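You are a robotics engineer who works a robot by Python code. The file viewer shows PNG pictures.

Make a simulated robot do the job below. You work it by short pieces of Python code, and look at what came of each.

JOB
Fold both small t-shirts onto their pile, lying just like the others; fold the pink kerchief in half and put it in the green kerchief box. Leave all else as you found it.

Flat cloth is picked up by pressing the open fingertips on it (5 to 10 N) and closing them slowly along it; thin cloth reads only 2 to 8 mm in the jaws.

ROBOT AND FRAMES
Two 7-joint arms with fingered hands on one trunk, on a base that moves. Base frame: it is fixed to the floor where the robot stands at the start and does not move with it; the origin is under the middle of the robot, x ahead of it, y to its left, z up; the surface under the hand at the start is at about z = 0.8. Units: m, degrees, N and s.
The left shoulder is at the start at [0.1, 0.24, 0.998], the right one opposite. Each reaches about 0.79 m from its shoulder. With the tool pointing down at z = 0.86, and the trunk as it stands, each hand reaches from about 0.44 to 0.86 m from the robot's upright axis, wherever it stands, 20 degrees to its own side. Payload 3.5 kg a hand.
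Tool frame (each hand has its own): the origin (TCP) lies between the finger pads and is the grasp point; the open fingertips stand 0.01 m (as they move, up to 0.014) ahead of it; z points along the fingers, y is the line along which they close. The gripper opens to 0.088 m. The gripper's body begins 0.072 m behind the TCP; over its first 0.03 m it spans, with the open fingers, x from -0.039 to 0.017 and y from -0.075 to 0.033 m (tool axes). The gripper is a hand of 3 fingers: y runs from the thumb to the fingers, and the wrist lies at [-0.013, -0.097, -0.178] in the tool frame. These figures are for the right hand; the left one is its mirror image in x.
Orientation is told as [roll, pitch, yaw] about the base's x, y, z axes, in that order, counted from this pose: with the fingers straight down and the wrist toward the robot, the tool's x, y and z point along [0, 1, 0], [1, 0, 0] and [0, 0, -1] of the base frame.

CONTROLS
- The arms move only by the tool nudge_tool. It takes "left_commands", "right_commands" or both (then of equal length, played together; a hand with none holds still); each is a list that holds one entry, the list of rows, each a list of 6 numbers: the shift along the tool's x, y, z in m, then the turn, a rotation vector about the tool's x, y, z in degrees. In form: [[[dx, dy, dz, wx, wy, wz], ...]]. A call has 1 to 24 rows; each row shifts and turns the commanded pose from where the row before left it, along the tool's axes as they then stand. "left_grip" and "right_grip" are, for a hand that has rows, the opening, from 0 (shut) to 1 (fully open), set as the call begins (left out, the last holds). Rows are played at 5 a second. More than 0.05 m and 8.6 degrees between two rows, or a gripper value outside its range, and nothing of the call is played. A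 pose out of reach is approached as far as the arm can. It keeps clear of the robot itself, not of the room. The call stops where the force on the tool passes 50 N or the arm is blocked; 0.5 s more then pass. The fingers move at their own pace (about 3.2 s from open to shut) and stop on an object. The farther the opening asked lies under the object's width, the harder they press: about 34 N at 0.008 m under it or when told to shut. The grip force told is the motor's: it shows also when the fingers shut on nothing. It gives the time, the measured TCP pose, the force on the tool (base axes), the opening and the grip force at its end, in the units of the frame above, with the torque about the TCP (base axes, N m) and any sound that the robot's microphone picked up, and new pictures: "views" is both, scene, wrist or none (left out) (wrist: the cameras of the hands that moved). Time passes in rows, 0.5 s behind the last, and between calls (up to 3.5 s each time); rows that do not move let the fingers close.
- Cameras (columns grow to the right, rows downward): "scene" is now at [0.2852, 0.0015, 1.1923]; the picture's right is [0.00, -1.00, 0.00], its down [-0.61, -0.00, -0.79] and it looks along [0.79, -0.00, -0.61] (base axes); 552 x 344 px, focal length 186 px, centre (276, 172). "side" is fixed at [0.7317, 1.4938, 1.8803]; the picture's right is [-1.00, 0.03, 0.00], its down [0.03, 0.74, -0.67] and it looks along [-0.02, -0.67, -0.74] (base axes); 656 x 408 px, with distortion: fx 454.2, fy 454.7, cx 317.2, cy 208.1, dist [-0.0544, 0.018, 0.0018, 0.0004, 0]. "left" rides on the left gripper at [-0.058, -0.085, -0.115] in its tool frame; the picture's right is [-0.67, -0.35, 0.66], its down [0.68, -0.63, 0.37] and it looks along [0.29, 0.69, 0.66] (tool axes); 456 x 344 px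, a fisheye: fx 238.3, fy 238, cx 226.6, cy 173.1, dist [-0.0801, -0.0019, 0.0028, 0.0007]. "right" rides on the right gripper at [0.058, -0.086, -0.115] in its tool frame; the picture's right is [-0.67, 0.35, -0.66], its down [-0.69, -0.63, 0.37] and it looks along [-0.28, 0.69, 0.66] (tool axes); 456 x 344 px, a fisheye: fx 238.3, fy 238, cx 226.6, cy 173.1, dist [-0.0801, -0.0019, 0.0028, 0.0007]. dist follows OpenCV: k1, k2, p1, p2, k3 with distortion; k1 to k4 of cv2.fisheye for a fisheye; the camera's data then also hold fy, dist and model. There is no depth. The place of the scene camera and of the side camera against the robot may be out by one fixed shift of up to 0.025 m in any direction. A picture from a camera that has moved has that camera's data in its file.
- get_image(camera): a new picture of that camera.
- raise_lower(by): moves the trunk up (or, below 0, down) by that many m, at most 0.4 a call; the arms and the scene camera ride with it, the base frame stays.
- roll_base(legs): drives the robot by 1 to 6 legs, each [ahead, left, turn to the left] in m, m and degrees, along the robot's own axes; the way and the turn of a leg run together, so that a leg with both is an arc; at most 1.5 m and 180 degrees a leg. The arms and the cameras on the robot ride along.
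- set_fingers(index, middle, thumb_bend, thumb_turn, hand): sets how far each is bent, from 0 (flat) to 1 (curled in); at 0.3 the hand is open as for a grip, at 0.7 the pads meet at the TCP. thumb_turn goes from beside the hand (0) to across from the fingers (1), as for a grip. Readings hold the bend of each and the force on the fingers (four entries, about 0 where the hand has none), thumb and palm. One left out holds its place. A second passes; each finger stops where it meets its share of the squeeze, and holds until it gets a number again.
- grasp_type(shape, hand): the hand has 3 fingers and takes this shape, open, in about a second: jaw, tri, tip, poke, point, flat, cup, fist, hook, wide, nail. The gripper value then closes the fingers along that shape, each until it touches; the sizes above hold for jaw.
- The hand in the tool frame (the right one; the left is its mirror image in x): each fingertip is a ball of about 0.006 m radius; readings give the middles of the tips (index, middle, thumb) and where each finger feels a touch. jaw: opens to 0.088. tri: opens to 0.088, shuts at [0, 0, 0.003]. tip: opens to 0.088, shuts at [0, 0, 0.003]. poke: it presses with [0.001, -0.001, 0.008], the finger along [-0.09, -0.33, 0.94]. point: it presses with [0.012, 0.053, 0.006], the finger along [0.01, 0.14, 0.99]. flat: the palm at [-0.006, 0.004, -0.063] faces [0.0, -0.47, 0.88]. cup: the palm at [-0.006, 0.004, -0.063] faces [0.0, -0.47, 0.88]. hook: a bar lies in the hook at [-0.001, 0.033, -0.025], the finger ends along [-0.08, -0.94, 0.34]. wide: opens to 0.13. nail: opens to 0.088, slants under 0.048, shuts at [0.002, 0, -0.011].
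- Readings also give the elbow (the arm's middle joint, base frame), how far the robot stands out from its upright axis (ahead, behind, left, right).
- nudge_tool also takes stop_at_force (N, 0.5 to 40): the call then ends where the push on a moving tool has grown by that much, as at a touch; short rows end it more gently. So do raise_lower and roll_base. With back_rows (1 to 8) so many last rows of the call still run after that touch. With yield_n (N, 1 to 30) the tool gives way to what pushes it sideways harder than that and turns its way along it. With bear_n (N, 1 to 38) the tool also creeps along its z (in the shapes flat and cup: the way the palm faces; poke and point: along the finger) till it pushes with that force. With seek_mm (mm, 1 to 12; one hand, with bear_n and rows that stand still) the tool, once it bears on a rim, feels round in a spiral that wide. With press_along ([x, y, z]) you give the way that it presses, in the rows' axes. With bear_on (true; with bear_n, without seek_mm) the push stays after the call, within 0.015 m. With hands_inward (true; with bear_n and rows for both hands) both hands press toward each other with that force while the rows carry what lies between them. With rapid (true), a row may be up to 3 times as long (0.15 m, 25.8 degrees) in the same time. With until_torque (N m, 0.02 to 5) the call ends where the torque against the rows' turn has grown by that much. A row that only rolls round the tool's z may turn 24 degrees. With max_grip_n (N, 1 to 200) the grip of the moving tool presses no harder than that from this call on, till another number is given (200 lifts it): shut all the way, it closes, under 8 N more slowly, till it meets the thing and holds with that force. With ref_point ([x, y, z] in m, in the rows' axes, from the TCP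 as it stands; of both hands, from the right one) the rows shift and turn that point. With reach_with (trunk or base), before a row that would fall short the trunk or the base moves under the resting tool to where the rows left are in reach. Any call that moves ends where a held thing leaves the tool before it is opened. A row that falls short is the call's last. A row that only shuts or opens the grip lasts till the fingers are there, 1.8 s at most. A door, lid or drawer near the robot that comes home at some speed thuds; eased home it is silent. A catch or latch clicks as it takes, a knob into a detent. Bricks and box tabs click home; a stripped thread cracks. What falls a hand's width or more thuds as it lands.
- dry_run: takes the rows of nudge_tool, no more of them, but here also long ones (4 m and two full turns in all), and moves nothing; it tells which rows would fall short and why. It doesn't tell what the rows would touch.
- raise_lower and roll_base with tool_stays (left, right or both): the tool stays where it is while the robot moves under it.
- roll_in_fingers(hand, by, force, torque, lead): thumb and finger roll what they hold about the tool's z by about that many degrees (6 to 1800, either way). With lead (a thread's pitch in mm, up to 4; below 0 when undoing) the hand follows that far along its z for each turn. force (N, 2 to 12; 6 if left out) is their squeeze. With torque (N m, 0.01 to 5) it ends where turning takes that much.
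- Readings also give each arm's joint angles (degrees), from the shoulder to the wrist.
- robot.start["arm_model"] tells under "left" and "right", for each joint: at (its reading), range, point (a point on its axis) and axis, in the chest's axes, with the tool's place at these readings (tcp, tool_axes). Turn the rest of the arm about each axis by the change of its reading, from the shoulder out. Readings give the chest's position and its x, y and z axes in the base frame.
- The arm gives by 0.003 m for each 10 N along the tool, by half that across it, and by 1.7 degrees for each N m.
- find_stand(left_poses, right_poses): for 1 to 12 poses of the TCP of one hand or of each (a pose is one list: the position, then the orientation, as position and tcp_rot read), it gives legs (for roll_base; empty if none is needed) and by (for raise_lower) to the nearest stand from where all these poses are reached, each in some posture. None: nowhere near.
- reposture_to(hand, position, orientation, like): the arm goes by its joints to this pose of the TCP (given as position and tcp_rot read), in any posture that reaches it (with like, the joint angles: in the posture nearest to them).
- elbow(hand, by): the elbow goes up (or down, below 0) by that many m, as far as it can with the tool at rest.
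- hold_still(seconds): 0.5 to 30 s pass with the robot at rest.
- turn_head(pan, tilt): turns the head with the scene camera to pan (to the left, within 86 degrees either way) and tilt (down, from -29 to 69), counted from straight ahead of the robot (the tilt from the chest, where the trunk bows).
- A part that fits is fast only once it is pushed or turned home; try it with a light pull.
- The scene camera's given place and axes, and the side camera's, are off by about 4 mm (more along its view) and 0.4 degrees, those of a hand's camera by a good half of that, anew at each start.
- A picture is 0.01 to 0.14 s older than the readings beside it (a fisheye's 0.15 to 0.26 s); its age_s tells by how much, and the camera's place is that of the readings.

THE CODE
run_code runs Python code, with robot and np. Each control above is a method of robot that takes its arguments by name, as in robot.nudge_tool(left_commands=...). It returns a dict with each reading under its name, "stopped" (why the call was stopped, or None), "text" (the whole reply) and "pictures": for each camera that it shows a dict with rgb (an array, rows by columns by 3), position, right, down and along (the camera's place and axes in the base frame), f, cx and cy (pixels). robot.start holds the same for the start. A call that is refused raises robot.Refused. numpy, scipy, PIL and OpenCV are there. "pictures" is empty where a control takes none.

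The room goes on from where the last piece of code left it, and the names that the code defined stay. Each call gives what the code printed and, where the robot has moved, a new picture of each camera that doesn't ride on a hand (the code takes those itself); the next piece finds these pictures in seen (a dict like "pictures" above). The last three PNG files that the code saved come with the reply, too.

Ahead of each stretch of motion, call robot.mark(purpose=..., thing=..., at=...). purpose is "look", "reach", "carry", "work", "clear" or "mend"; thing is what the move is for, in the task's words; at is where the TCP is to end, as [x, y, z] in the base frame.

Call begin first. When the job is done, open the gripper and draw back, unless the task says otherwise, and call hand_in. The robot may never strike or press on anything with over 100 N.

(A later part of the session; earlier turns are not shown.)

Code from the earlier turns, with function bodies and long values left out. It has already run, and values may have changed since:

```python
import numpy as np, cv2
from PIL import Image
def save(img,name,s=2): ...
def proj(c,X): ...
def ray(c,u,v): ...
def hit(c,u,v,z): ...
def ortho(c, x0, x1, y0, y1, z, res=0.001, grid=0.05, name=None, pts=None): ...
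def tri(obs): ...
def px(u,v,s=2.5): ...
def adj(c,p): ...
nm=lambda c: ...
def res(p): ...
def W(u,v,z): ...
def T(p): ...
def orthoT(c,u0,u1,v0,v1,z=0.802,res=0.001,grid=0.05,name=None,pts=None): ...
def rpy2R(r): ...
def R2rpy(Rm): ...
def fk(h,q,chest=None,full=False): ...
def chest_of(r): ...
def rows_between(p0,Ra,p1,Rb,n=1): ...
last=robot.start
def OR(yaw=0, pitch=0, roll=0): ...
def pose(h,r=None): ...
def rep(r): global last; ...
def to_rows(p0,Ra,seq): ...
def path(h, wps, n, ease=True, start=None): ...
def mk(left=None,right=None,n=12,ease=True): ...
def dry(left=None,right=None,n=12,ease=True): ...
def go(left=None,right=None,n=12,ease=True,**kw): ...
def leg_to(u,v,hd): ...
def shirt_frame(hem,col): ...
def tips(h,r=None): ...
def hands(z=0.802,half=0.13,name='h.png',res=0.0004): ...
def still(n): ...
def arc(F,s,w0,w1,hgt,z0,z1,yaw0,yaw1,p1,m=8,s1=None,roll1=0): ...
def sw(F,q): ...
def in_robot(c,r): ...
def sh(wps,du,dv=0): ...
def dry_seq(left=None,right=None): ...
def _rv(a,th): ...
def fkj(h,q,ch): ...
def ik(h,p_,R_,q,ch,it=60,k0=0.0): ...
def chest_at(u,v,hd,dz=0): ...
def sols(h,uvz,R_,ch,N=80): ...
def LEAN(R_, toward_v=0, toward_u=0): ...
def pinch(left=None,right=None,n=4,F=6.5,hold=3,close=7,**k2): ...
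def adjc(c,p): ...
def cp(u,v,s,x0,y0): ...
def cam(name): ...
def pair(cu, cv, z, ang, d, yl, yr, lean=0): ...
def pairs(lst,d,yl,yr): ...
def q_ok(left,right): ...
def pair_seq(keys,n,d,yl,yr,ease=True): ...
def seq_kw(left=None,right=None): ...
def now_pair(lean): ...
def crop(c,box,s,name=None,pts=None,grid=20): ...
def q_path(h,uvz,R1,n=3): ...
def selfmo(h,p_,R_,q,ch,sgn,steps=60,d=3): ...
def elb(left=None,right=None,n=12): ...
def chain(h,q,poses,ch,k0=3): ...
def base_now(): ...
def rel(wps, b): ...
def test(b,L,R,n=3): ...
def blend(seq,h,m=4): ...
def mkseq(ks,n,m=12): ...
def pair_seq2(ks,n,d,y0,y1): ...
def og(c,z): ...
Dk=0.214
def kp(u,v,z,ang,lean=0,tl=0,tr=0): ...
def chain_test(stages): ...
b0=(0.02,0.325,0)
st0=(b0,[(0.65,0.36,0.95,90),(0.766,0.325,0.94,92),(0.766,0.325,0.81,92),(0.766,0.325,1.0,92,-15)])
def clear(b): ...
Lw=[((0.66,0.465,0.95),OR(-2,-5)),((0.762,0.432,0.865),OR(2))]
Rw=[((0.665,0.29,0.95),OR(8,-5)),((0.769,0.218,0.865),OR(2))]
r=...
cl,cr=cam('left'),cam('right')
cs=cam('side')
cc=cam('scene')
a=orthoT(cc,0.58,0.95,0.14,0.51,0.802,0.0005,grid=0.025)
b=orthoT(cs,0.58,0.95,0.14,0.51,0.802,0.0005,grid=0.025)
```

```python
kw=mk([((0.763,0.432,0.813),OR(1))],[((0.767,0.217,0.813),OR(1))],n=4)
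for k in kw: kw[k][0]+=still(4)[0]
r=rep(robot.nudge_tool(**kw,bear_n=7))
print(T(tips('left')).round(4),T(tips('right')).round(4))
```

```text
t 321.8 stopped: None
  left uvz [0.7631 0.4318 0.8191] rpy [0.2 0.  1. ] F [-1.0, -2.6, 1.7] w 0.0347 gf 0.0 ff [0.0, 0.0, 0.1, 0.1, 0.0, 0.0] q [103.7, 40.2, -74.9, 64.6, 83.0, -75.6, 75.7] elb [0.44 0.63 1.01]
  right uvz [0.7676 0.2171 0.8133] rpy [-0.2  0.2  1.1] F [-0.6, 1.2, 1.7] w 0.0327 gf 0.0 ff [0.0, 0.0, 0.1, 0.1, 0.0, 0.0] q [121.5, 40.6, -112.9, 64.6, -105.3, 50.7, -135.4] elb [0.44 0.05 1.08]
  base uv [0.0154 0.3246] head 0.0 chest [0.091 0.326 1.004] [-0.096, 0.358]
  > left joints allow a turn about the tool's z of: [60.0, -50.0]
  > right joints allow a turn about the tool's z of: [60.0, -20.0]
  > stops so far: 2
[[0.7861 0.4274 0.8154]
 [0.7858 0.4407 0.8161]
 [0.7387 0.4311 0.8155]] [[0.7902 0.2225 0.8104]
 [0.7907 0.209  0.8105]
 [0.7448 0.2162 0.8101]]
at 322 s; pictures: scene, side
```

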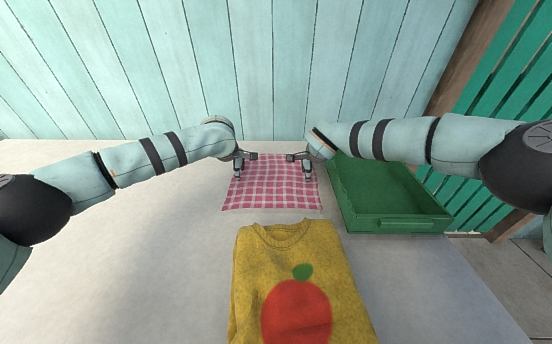

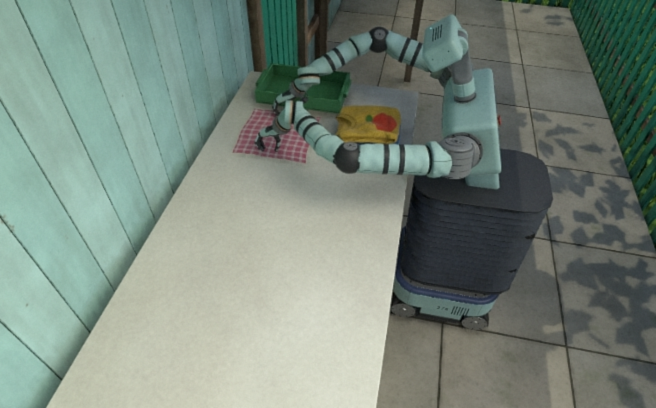

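```python
kw=mk([((0.763,0.432,0.809),OR(1))],[((0.767,0.217,0.809),OR(1))],n=3)
for k in kw: kw[k][0]+=still(3)[0]
r=rep(robot.nudge_tool(**kw,bear_n=7))
for _ in range(2):
    if min(r['left_force'][2],r['right_force'][2])<4.5:
        r=rep(robot.nudge_tool(left_commands=still(4),right_commands=still(4),bear_n=7))
print(T(tips('left')).round(4),T(tips('right')).round(4))
if min(r['left_force'][2],r['right_force'][2])>=4:
    r=rep(robot.nudge_tool(left_commands=still(7),right_commands=still(7),left_grip=0,right_grip=0,bear_n=7,max_grip_n=11))
    print(last['left_fingertips'],last['right_fingertips'])
cl,cr=cam('left'),cam('right'); cs=cam('side'); cc=cam('scene')
a=orthoT(cc,0.58,0.95,0.14,0.51,0.802,0.0005,grid=0.025); b=orthoT(cs,0.58,0.95,0.14,0.51,0.802,0.0005,grid=0.025)
Image.fromarray(np.hstack([a,b])).save('sc.png')
Image.fromarray(cv2.resize(np.hstack([cl['rgb'],cr['rgb']]),None,fx=1.7,fy=1.7,interpolation=cv2.INTER_CUBIC)).save('h.png')
```

```text
t 323.1 stopped: None
  left uvz [0.7624 0.4318 0.8081] rpy [-0.3  0.   1. ] F [-1.4, -2.5, 8.4] w 0.0347 gf 0.0 ff [0.0, 0.0, 0.0, 0.0, 0.0, 0.0] q [102.4, 39.8, -74.9, 64.1, 81.9, -74.0, 75.3] elb [0.44 0.63 1.  ]
  right uvz [0.7666 0.217  0.8098] rpy [ 0.1 -0.3  1.2] F [0.2, -0.3, 6.6] w 0.0336 gf 0.0 ff [0.0, 0.1, 0.1, 0.1, 0.0, 0.0] q [120.9, 40.6, -112.9, 64.9, -106.1, 49.7, -134.1] elb [0.44 0.05 1.08]
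  base uv [0.0155 0.3246] head 0.0 chest [0.089 0.326 1.005] [-0.096, 0.358]
  > left joints allow a turn about the tool's z of: [60.0, -50.0]
  > right joints allow a turn about the tool's z of: [60.0, -20.0]
  > stops so far: 2
[[0.7854 0.4274 0.8044]
 [0.7851 0.4407 0.8051]
 [0.738  0.4311 0.8045]] [[0.7892 0.2225 0.8071]
 [0.7897 0.209  0.8072]
 [0.7441 0.217  0.8073]]
t 326.7 stopped: None
  left uvz [0.7624 0.4319 0.8082] rpy [-0.3 -0.1  1. ] F [-0.6, -1.2, 7.1] w 0.0 gf 11.0 ff [0.0, 0.0, 0.0, 0.1, 0.0, 0.0] q [102.3, 39.7, -74.8, 64.1, 81.7, -74.0, 75.4] elb [0.44 0.63 1.  ]
  right uvz [0.7664 0.2176 0.8104] rpy [ 0.2 -0.2  1.1] F [-0.8, 1.8, 7.4] w 0.0 gf 11.4 ff [0.0, 0.0, 0.0, 0.0, 0.5, 0.1] q [121.0, 40.6, -112.8, 64.7, -105.9, 49.8, -134.4] elb [0.44 0.05 1.08]
  base uv [0.0154 0.3246] head 0.0 chest [0.088 0.326 1.005] [-0.096, 0.358]
  > left joints allow a turn about the tool's z of: [60.0, -50.0]
  > right joints allow a turn about the tool's z of: [60.0, -20.0]
  > stops so far: 2
[[-0.0073, 0.0006, 0.0032], [0.0098, -0.0023, 0.0035], [0.002, -0.0008, 0.0018]] [[0.0023, 0.0, 0.0016], [-0.0083, 0.0009, 0.0043], [-0.0011, -0.01, 0.0034]]
at 327 s; pictures: scene, side, sc.png, h.png
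```

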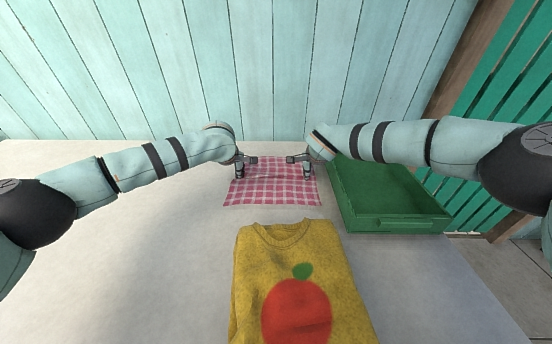

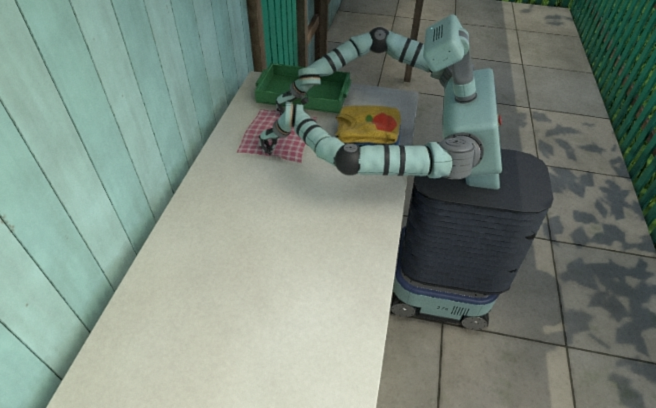

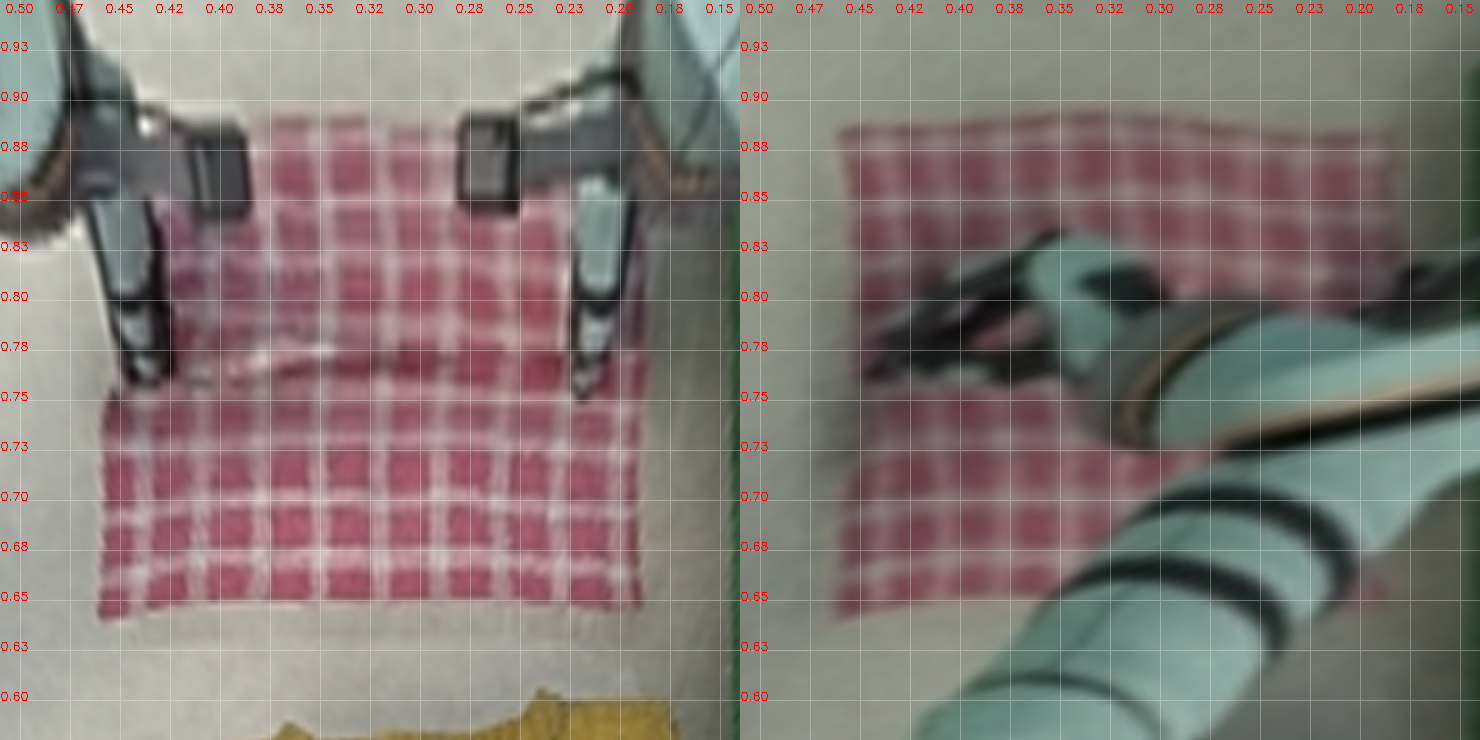

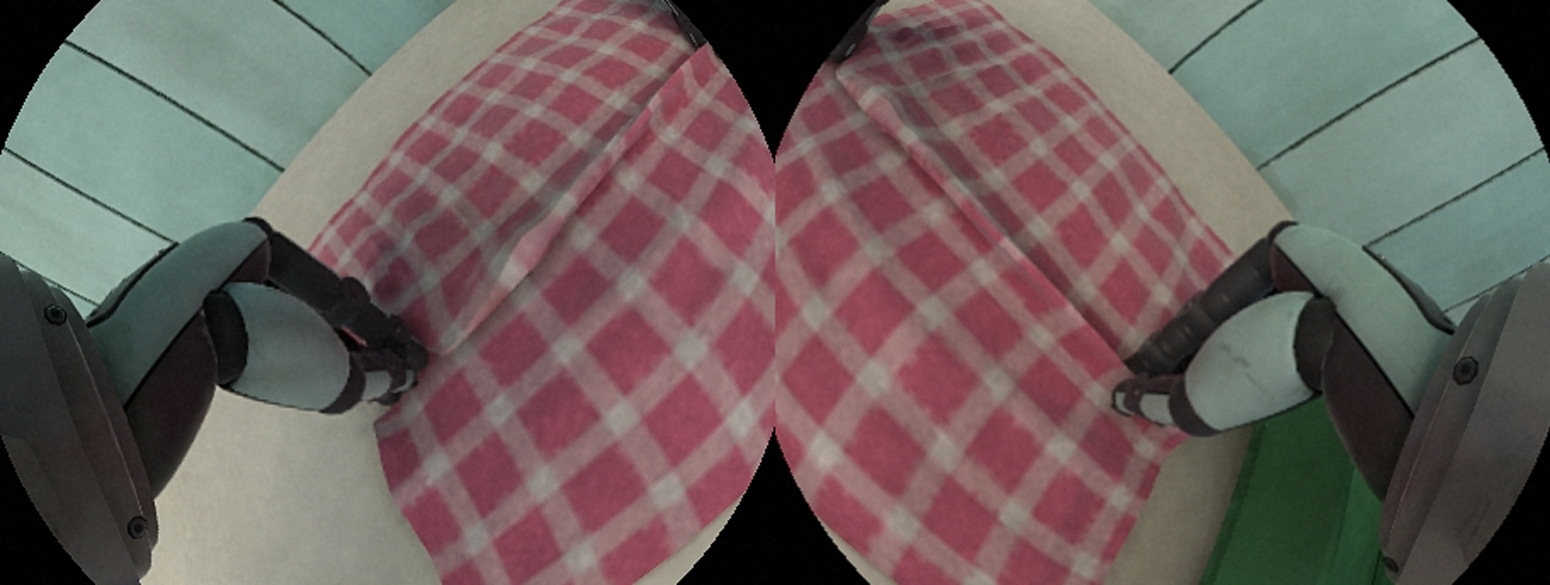

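```python
k0,Dk=now_pair(0); print(k0,Dk)
pl,pr=T(pose('left')[0]),T(pose('right')[0])
Lw=[((pl[0],pl[1],0.92),OR(1,-3)),((pl[0]-0.015,pl[1],1.01),OR(1,-10))]
Rw=[((pr[0],pr[1],0.92),OR(1,-3)),((pr[0]-0.015,pr[1],1.01),OR(1,-10))]
if dry(Lw,Rw,n=9):
    robot.mark(purpose='work',thing='pink kerchief',at=[float(x) for x in W(*Lw[-1][0])])
    r=go(Lw,Rw,n=9,max_grip_n=9)
    print(last['left_fingertips'],last['right_fingertips'])
cl,cr=cam('left'),cam('right'); cs=cam('side'); cc=cam('scene')
crop(cs,(220,20,380,170),6,'si.png',grid=10)
crop(cc,(180,50,470,250),4,'sc.png',grid=20)
Image.fromarray(cv2.resize(np.hstack([cl['rgb'],cr['rgb']]),None,fx=1.7,fy=1.7,interpolation=cv2.INTER_CUBIC)).save('h.png')
```

```text
(np.float64(0.7643932131650027), np.float64(0.3247552896679016), np.float64(0.8093), np.float64(91.07394058761652), 0) 0.2144018889842158
every row is in reach
t 329.0 stopped: None
  left uvz [0.7486 0.4313 1.0079] rpy [ 0.  -9.6  0.9] F [-0.2, -0.3, 1.4] w 0.0 gf 2.8 ff [0.0, 0.0, 0.1, 0.0, 0.1, 0.1] q [118.6, 47.5, -70.2, 71.6, 90.8, -88.8, 79.5] elb [0.42 0.64 1.1 ]
  right uvz [0.7516 0.2171 1.0075] rpy [-0.2 -9.8  1.1] F [-1.7, -0.8, -0.6] w 0.0 gf 9.3 ff [0.0, 0.0, 0.0, 0.1, 0.0, 0.1] q [140.7, 49.5, -111.6, 72.7, -105.9, 61.0, -139.9] elb [0.39 0.03 1.18]
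  base uv [0.0154 0.3246] head 0.0 chest [0.09  0.326 1.004] [-0.096, 0.358]
  > left joints allow a turn about the tool's z of: [80.0, -60.0]
  > right joints allow a turn about the tool's z of: [70.0, -20.0]
  > stops so far: 2
[[-0.0059, 0.0015, 0.0031], [0.0099, 0.0012, 0.0027], [0.0016, -0.0012, 0.0006]] [[0.0035, 0.0003, 0.0034], [-0.0074, 0.0009, 0.0034], [-0.0011, -0.01, 0.0034]]
at 330 s; pictures: scene, side, si.png, sc.png, h.png
```

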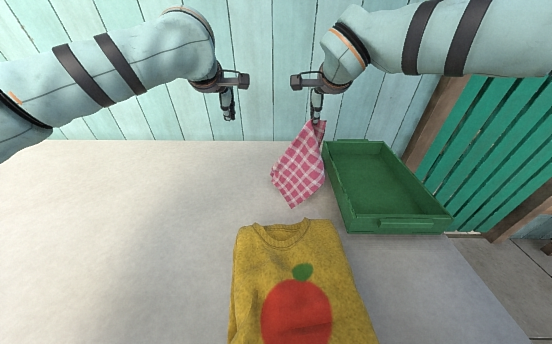

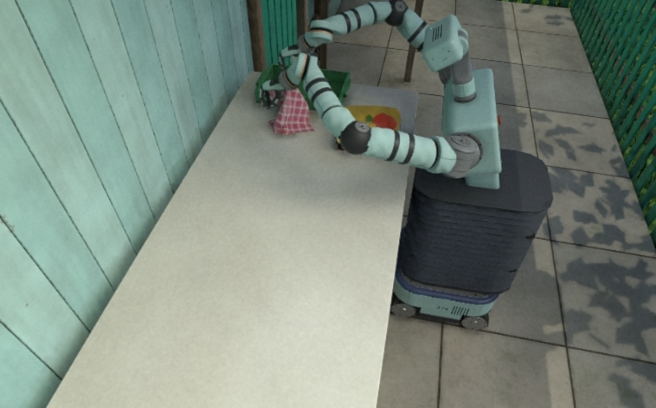

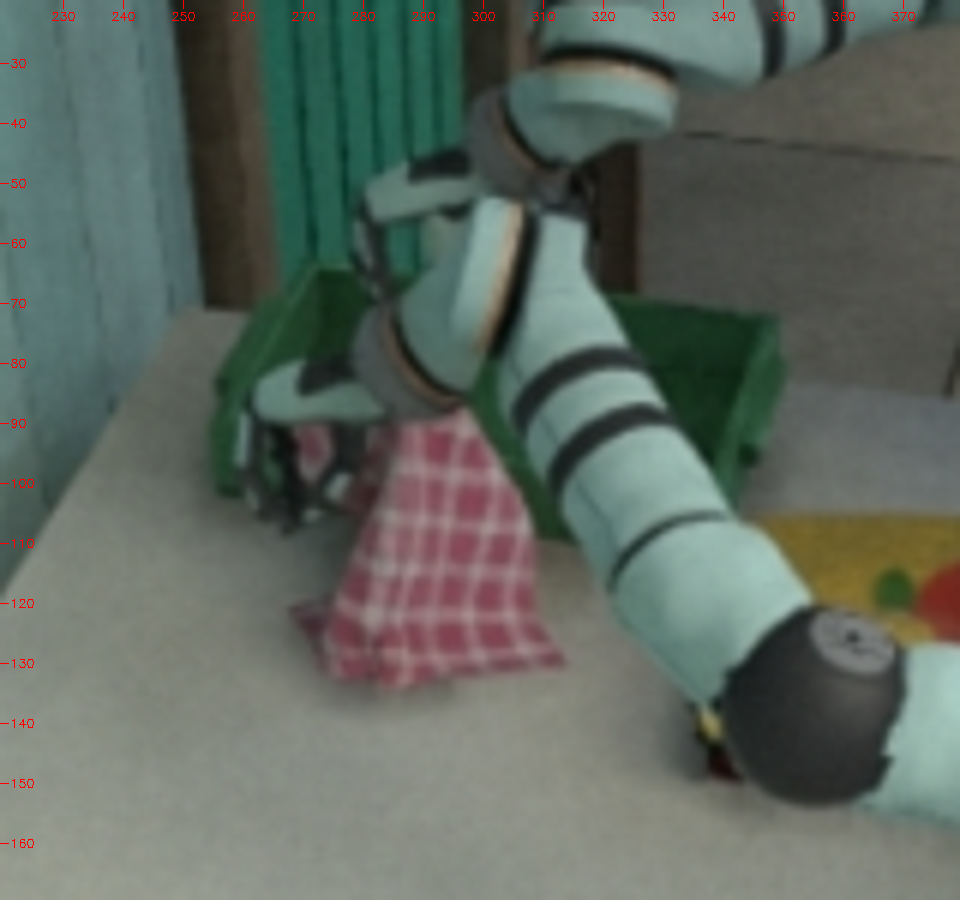

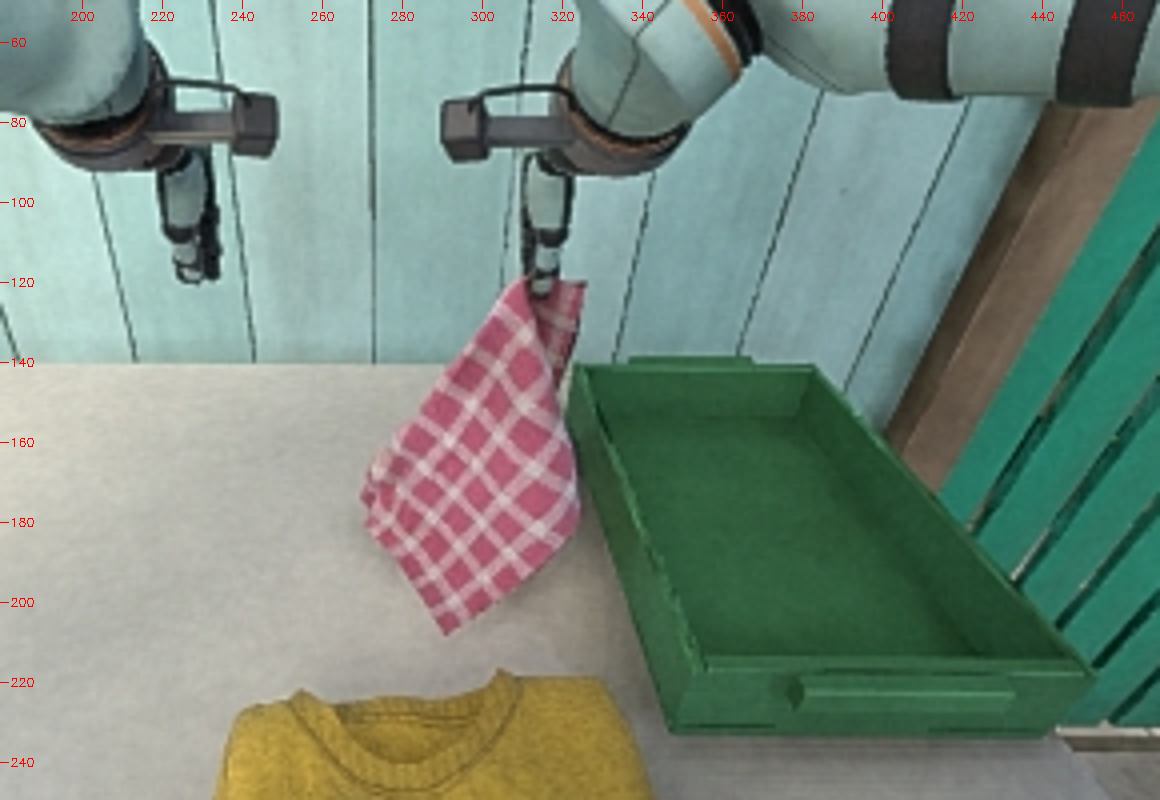

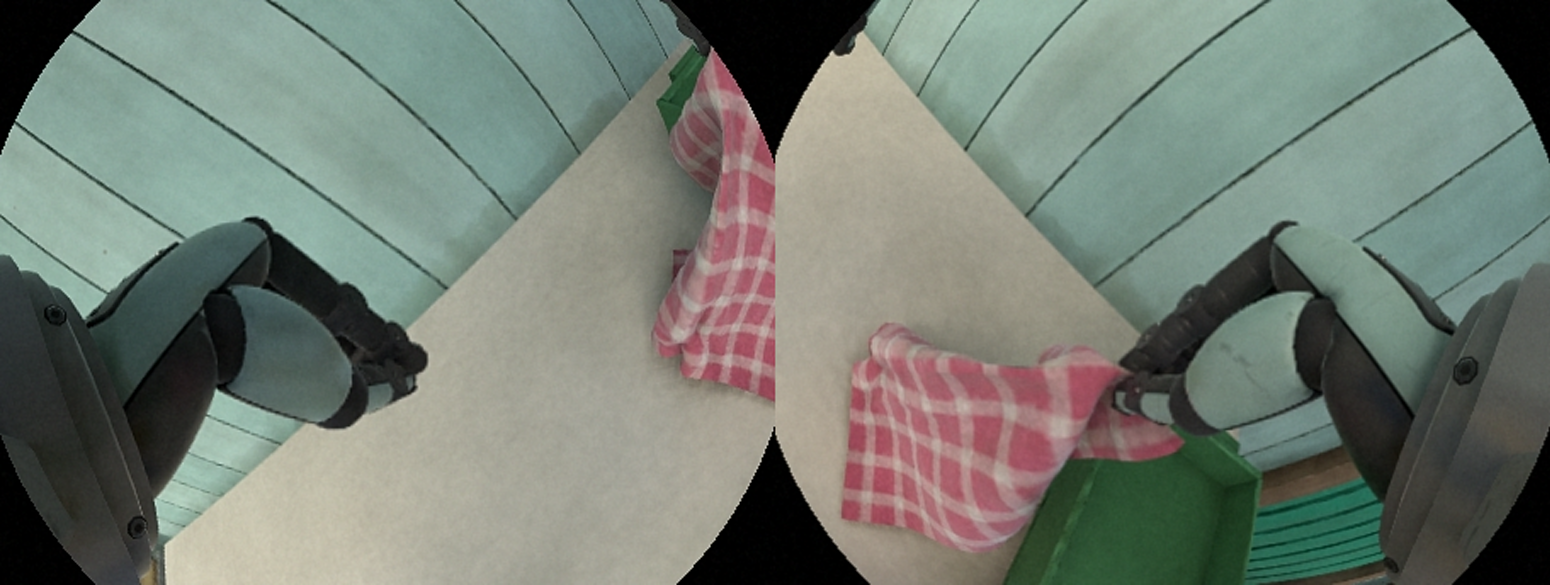

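```python
crop(cl,(360,20,456,250),5,'h.png',grid=10)
crop(cr,(20,170,260,340),5,'o.png',grid=10)
a=crop(cc,(260,110,335,215),9,grid=10); b=crop(cs,(255,80,330,140),9,grid=10)
Hh=max(a.shape[0],b.shape[0]); pad=lambda x:np.pad(x,((0,Hh-x.shape[0]),(0,0),(0,0)))
Image.fromarray(np.hstack([pad(a),pad(b)])).save('sc.png')
print(last['left_bend'],last['right_bend'])
```

```text
[0.7, 0.71, 0.72, 1.0] [0.71, 0.71, 0.7, 1.0]
at 330 s; pictures: h.png, o.png, sc.png
```

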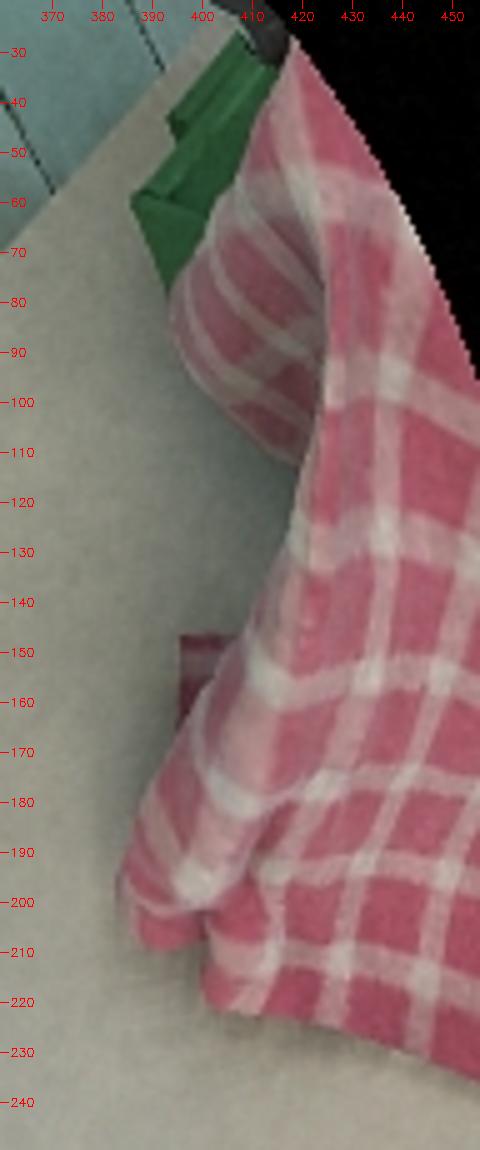

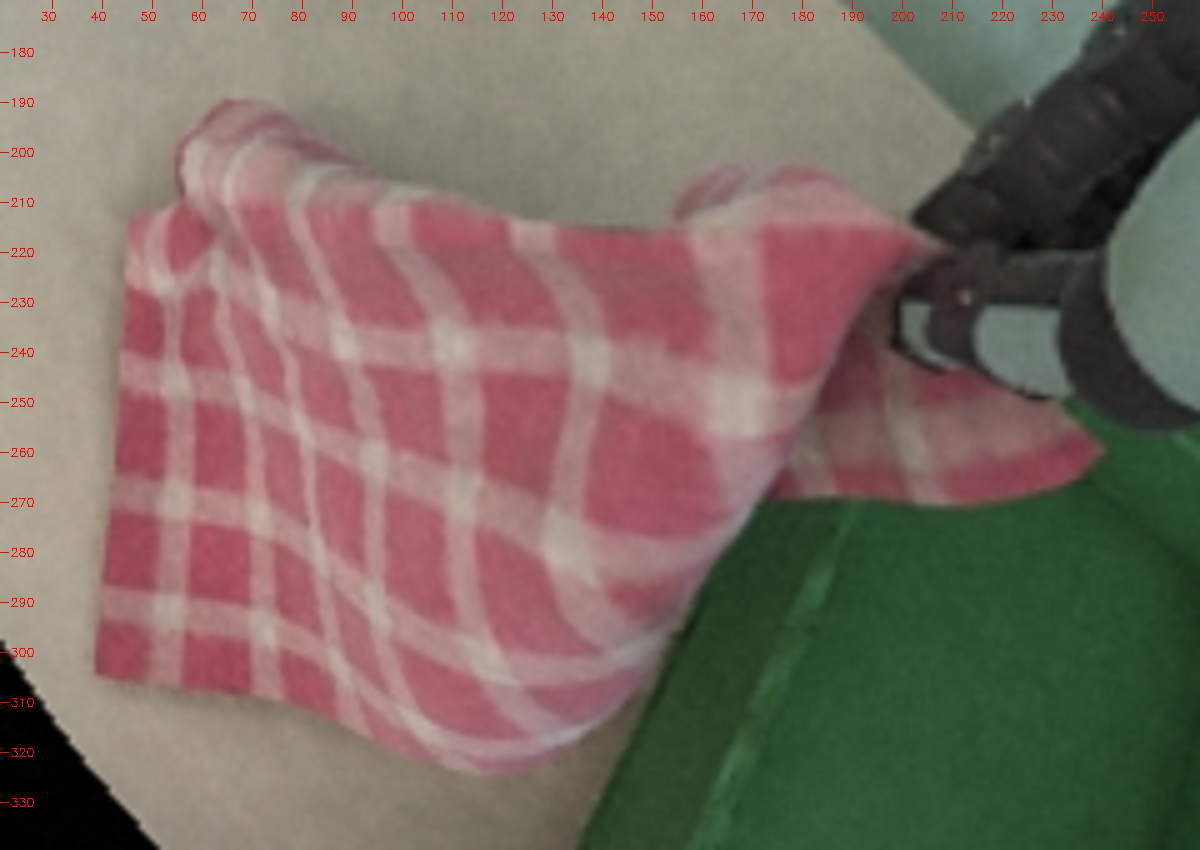

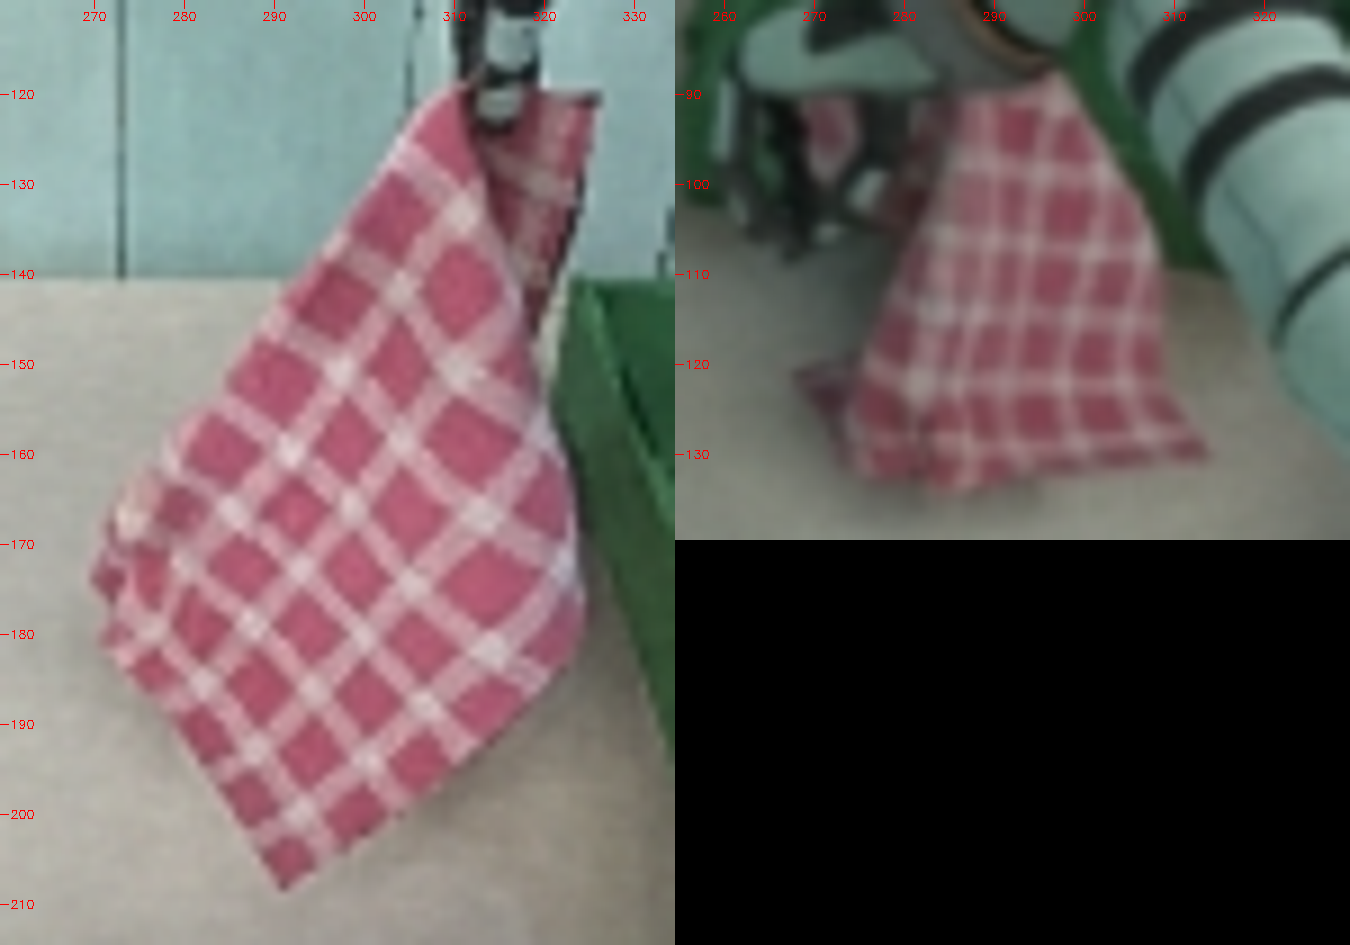

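```python
Lm={'k2':[(cl,399,196),(cr,58.5,202),(cc,274,166),(cs,282,122)],'k3':[(cl,405,178),(cr,66,203),(cc,278.5,160.5),(cs,283,114)],'k4':[(cl,412,155),(cr,81,205),(cc,283.5,154)],
'near corner':[(cr,38.5,304),(cc,291,208.5),(cs,314,130.5)],'far corner':[(cl,395.5,146.5),(cs,267.5,121)],'near edge knee':[(cl,400,220),(cr,46,214),(cc,271,181),(cs,284,134)],'far knee':[(cl,388,209),(cc,269.5,174),(cs,277,132)],
's4x2':[(cl,415,194),(cr,63,224),(cc,279.5,171)],'s4x1':[(cl,412,211),(cr,52,226),(cc,276,179)]}
for k,o in Lm.items():
    X,e=tri(o); print(k,T(X).round(3),[x.tolist() for x in e])
```

```text
k2 [0.746 0.32  0.858] [[0.1, -0.7], [0.4, -3.0], [0.2, 0.7], [0.5, -0.1]]
k3 [0.744 0.307 0.883] [[0.6, 0.5], [2.1, -2.7], [0.1, -0.2], [0.8, 0.5]]
k4 [0.742 0.292 0.906] [[0.7, 2.3], [0.8, -1.5], [0.5, -0.2]]
near corner [0.634 0.272 0.801] [[0.0, -2.3], [0.2, -0.0], [0.7, -0.0]]
far corner [0.829 0.256 0.801] [[-0.0, -0.2], [0.0, 0.0]]
near edge knee [0.738 0.33  0.808] [[0.8, -0.2], [0.5, -2.1], [0.2, -0.1], [0.5, 0.4]]
far knee [0.763 0.335 0.817] [[-0.9, -1.2], [0.2, -0.3], [0.7, 0.5]]
s4x2 [0.733 0.302 0.85 ] [[0.9, -0.1], [-1.2, -3.3], [0.8, 0.4]]
s4x1 [0.729 0.313 0.823] [[1.1, 0.4], [-0.4, -2.9], [0.6, 0.3]]
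at 330 s; pictures: none, as the robot has not moved
```

```python
robot.mark(purpose='mend',thing='pink kerchief',at=[float(x) for x in W(0.746,0.31,0.88)])
r=rep(robot.grasp_type(shape='tip',hand='left'))
print(last['left_fingertips'],last['left_bend'],last['right_fingertips'])
```

```text
t 331.3 stopped: None
  left uvz [0.7487 0.4315 1.0074] rpy [ 0.  -9.6  0.9] F [0.1, -0.8, 1.4] w 0.0808 gf 0.0 ff [0.1, 0.0, 0.0, 0.0, 0.0, 0.0] q [118.6, 47.5, -70.2, 71.6, 90.8, -88.8, 79.5] elb [0.42 0.64 1.1 ]
  right uvz [0.7513 0.2172 1.0067] rpy [-0.2 -9.7  1.1] F [-1.5, -1.4, -0.2] w 0.0 gf 9.0 ff [0.1, 0.1, 0.1, 0.0, 0.0, 0.0] q [140.7, 49.6, -111.6, 72.9, -106.0, 61.0, -139.8] elb [0.39 0.03 1.18]
  base uv [0.0154 0.3246] head 0.0 chest [0.09  0.326 1.004] [-0.096, 0.358]
  > stops so far: 2
[[-0.0019, 0.0474, 0.0023], [0.0081, -0.0044, -0.037], [0.001, -0.0481, 0.0007]] [0.31, 0.91, 0.36, 0.99] [[0.0035, 0.0003, 0.0034], [-0.0074, 0.0009, 0.0034], [-0.0011, -0.01, 0.0034]]
at 331 s; pictures: scene, side
```

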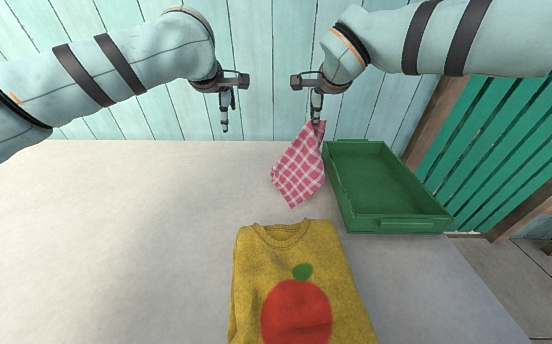

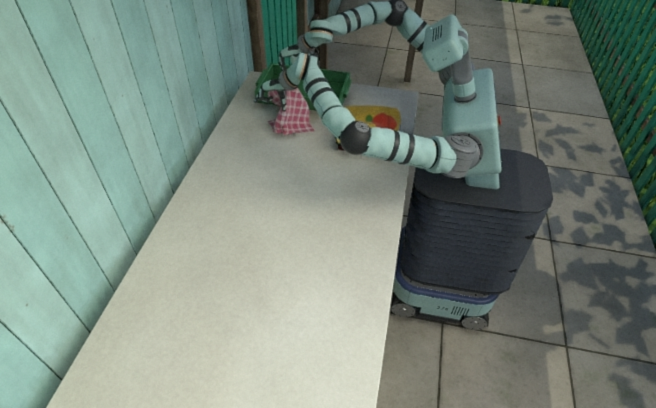

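```python
pr=T(pose('right')[0])
Lw=[((0.746,0.41,0.95),LEAN(OR(0,-5),28)),((0.745,0.365,0.905),LEAN(OR(0),55))]
Rw=[((pr[0],pr[1],1.06),OR(1,-10))]
elb(Lw,Rw,10)
if dry(Lw,Rw,n=10):
    r=go(Lw,Rw,n=10,left_grip=0.58)
    print(last['left_fingertips'])
cl,cr=cam('left'),cam('right'); cs=cam('side'); cc=cam('scene')
a=crop(cc,(240,80,340,215),7,grid=10); b=crop(cs,(245,55,330,145),9,grid=10)
Hh=max(a.shape[0],b.shape[0]); pad=lambda x:np.pad(x,((0,Hh-x.shape[0]),(0,0),(0,0)))
Image.fromarray(np.hstack([pad(a),pad(b)])).save('sc.png')
crop(cl,(130,0,456,344),3.2,'h.png',grid=20)
crop(cr,(20,150,260,344),5,'o.png',grid=10)
```

```text
left elbow z min 0.961 end 0.961 err 0.0000 [ 89.  48. -53.  74.  97. -42.  69.]
right elbow z min 1.179 end 1.193 err 0.0001 [ 143.   48. -110.   65. -101.   66. -149.]
every row is in reach
t 333.9 stopped: None
  left uvz [0.7455 0.3657 0.905 ] rpy [-55.   0.   0.] F [-0.8, -0.6, 1.9] w 0.052 gf 0.1 ff [0.0, 0.1, 0.1, 0.1, 0.0, 0.0] q [88.2, 47.9, -52.1, 75.5, 95.4, -42.8, 70.4] elb [0.42 0.69 0.96]
  right uvz [0.751  0.2174 1.0607] rpy [ -0.2 -10.1   1.1] F [-0.1, -0.4, -1.4] w 0.0 gf 8.5 ff [0.0, 0.0, 0.0, 0.0, 0.1, 0.0] q [144.1, 48.4, -110.0, 66.2, -101.7, 66.3, -149.1] elb [0.39 0.04 1.2 ]
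  base uv [0.0154 0.3246] head 0.0 chest [0.09  0.326 1.004] [-0.096, 0.358]
  > left joints allow a turn about the tool's z of: [70.0, -80.0]
  > right joints allow a turn about the tool's z of: [60.0, -10.0]
  > stops so far: 2
[[-0.0005, 0.0316, 0.0048], [0.0072, -0.0034, -0.0394], [0.0002, -0.0322, 0.0026]]
at 336 s; pictures: scene, side, sc.png, h.png, o.png
```

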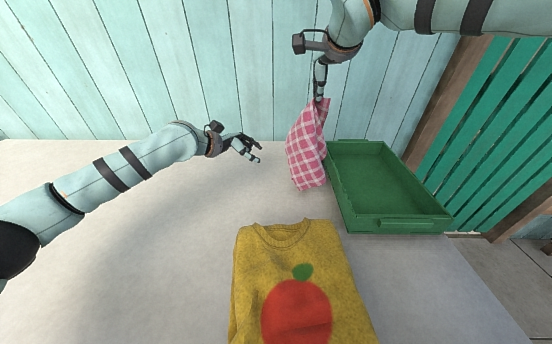

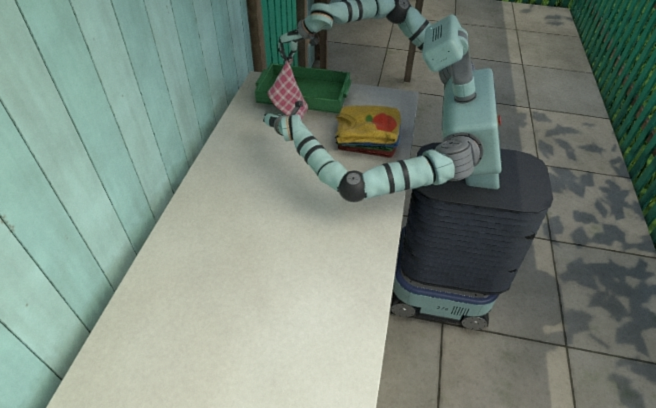

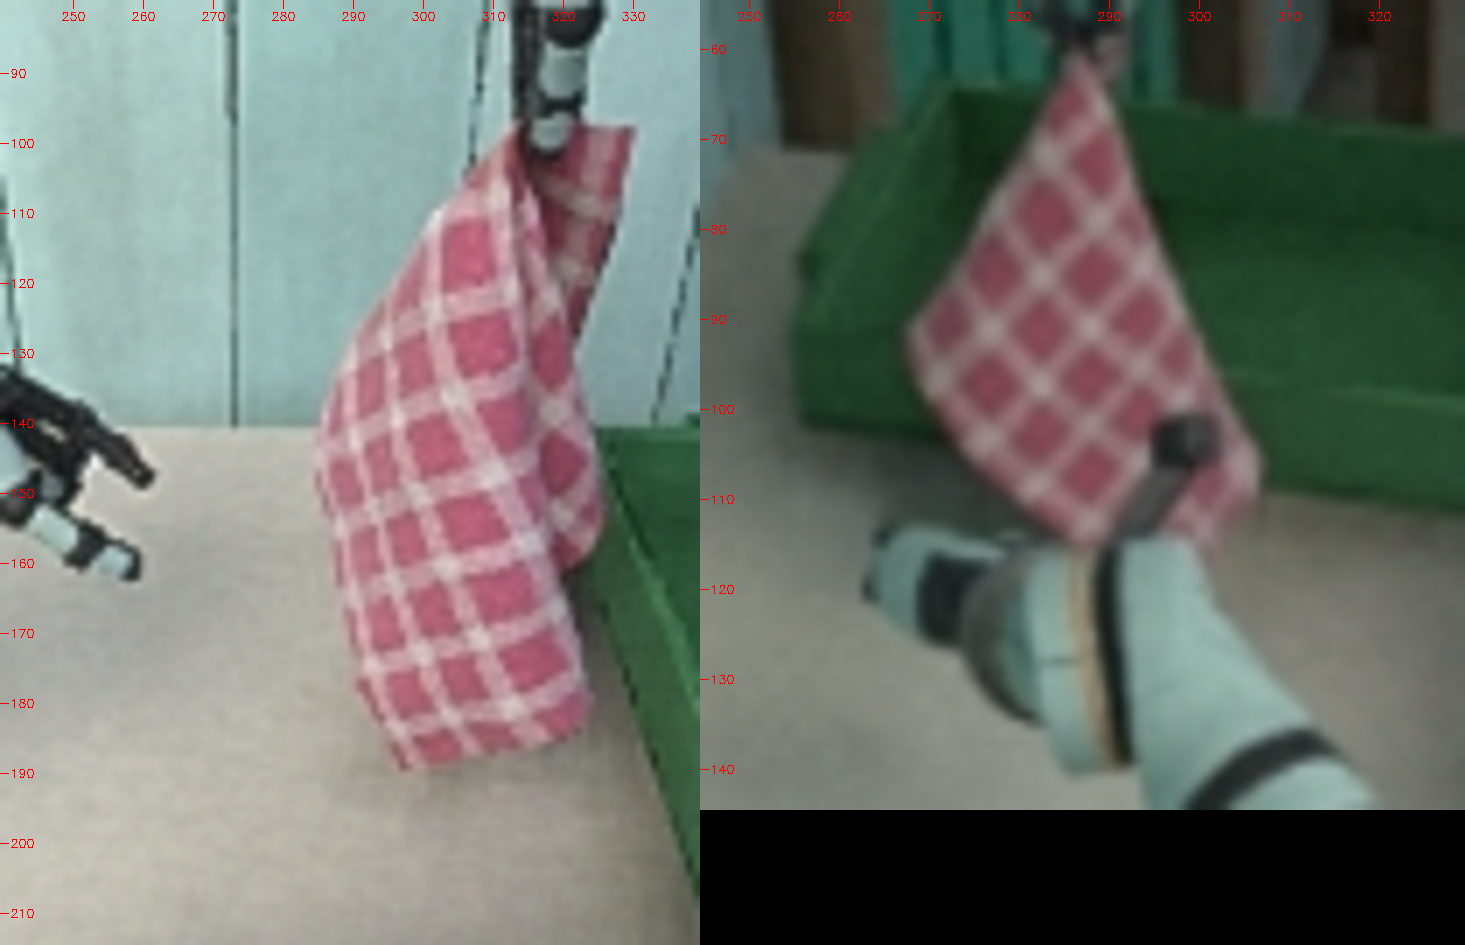

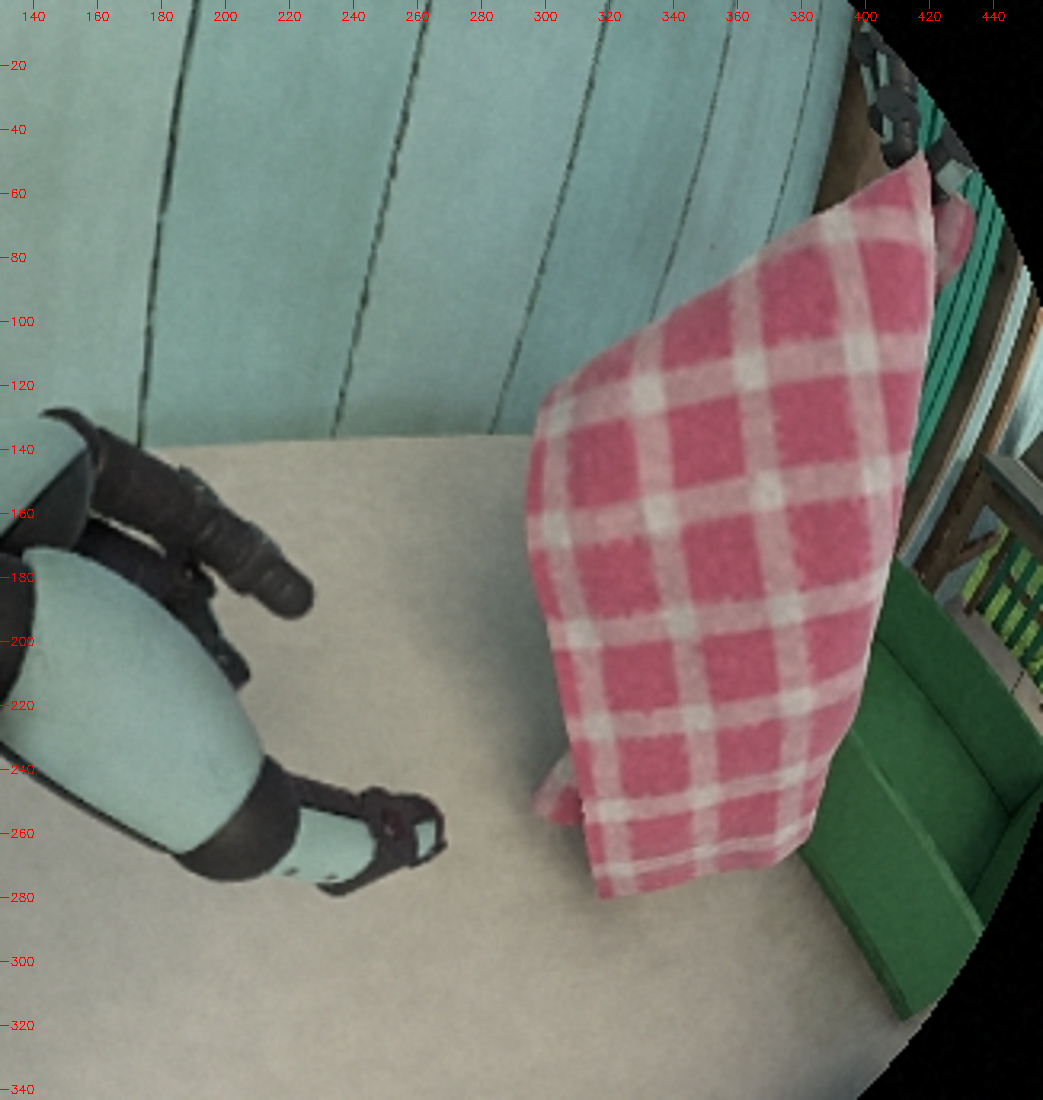

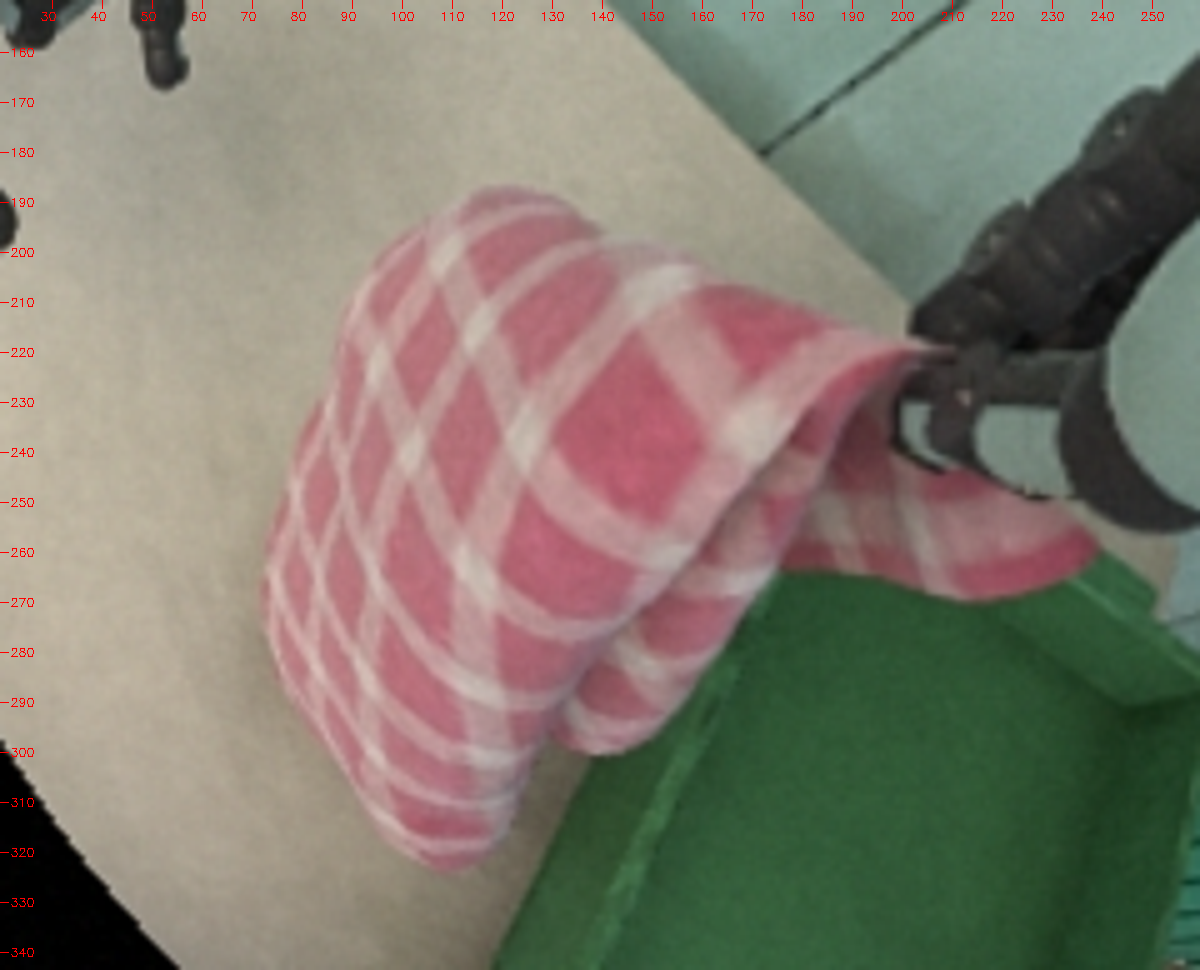

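```python
Lm={'far-left corner':[(cl,317,280),(cc,297,189.5)],
'A8 B1':[(cl,350,266),(cc,304,186.5)],'A7 B1':[(cl,372,262),(cc,314.5,184)],
'A8 B2':[(cl,349,249),(cc,303.5,183)],'A7 B2':[(cl,377,243),(cc,313,182)],
'A8 B3':[(cl,347,224),(cc,300.5,174)],'A7 B3':[(cl,378,219),(cc,308,171)],
'A8 B4':[(cl,342,194),(cc,297.5,163)],'A7 B4':[(cl,375,189),(cc,303,160)],
'A6 B5':[(cl,403,149),(cc,310,147),(cr,113,264)],'A7 B5':[(cl,369,154),(cc,299,149),(cr,101,240)],'A6 B6':[(cl,398,109),(cc,304,136),(cr,125,236)],'A7 B6':[(cl,364,115),(cc,295.5,139),(cr,115,216)]}
for k,o in Lm.items():
    X,e=tri(o); print(k,T(X).round(3),[x.tolist() for x in e])
crop(cc,(280,90,335,195),11,'sc.png',grid=5)
crop(cl,(280,40,440,300),4.4,'h.png',grid=10)
```

```text
far-left corner [0.71  0.252 0.798] [[0.7, -1.1], [-0.3, 0.4]]
A8 B1 [0.695 0.232 0.83 ] [[-1.4, 3.0], [0.7, -1.1]]
A7 B1 [0.684 0.208 0.845] [[0.2, -0.5], [-0.1, 0.2]]
A8 B2 [0.71  0.231 0.836] [[-2.8, 7.1], [1.4, -2.6]]
A7 B2 [0.692 0.208 0.856] [[-2.6, 7.6], [1.4, -2.9]]
A8 B3 [0.727 0.239 0.859] [[-3.2, 10.3], [1.5, -3.6]]
A7 B3 [0.706 0.224 0.885] [[-2.7, 9.6], [1.3, -3.4]]
A8 B4 [0.747 0.249 0.885] [[-2.6, 11.8], [1.2, -3.9]]
A7 B4 [0.723 0.239 0.912] [[-2.3, 12.1], [1.0, -4.1]]
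A6 B5 [0.719 0.232 0.957] [[-1.0, 15.3], [-1.4, -5.1], [3.8, 3.4]]
A7 B5 [0.739 0.254 0.939] [[-0.9, 15.1], [-0.3, -4.6], [1.7, 1.2]]
A6 B6 [0.735 0.245 0.984] [[-0.6, 17.8], [-0.4, -6.6], [-1.1, 2.5]]
A7 B6 [0.755 0.262 0.964] [[-0.6, 17.6], [0.4, -6.1], [-1.9, 0.7]]
at 336 s; pictures: sc.png, h.png
```

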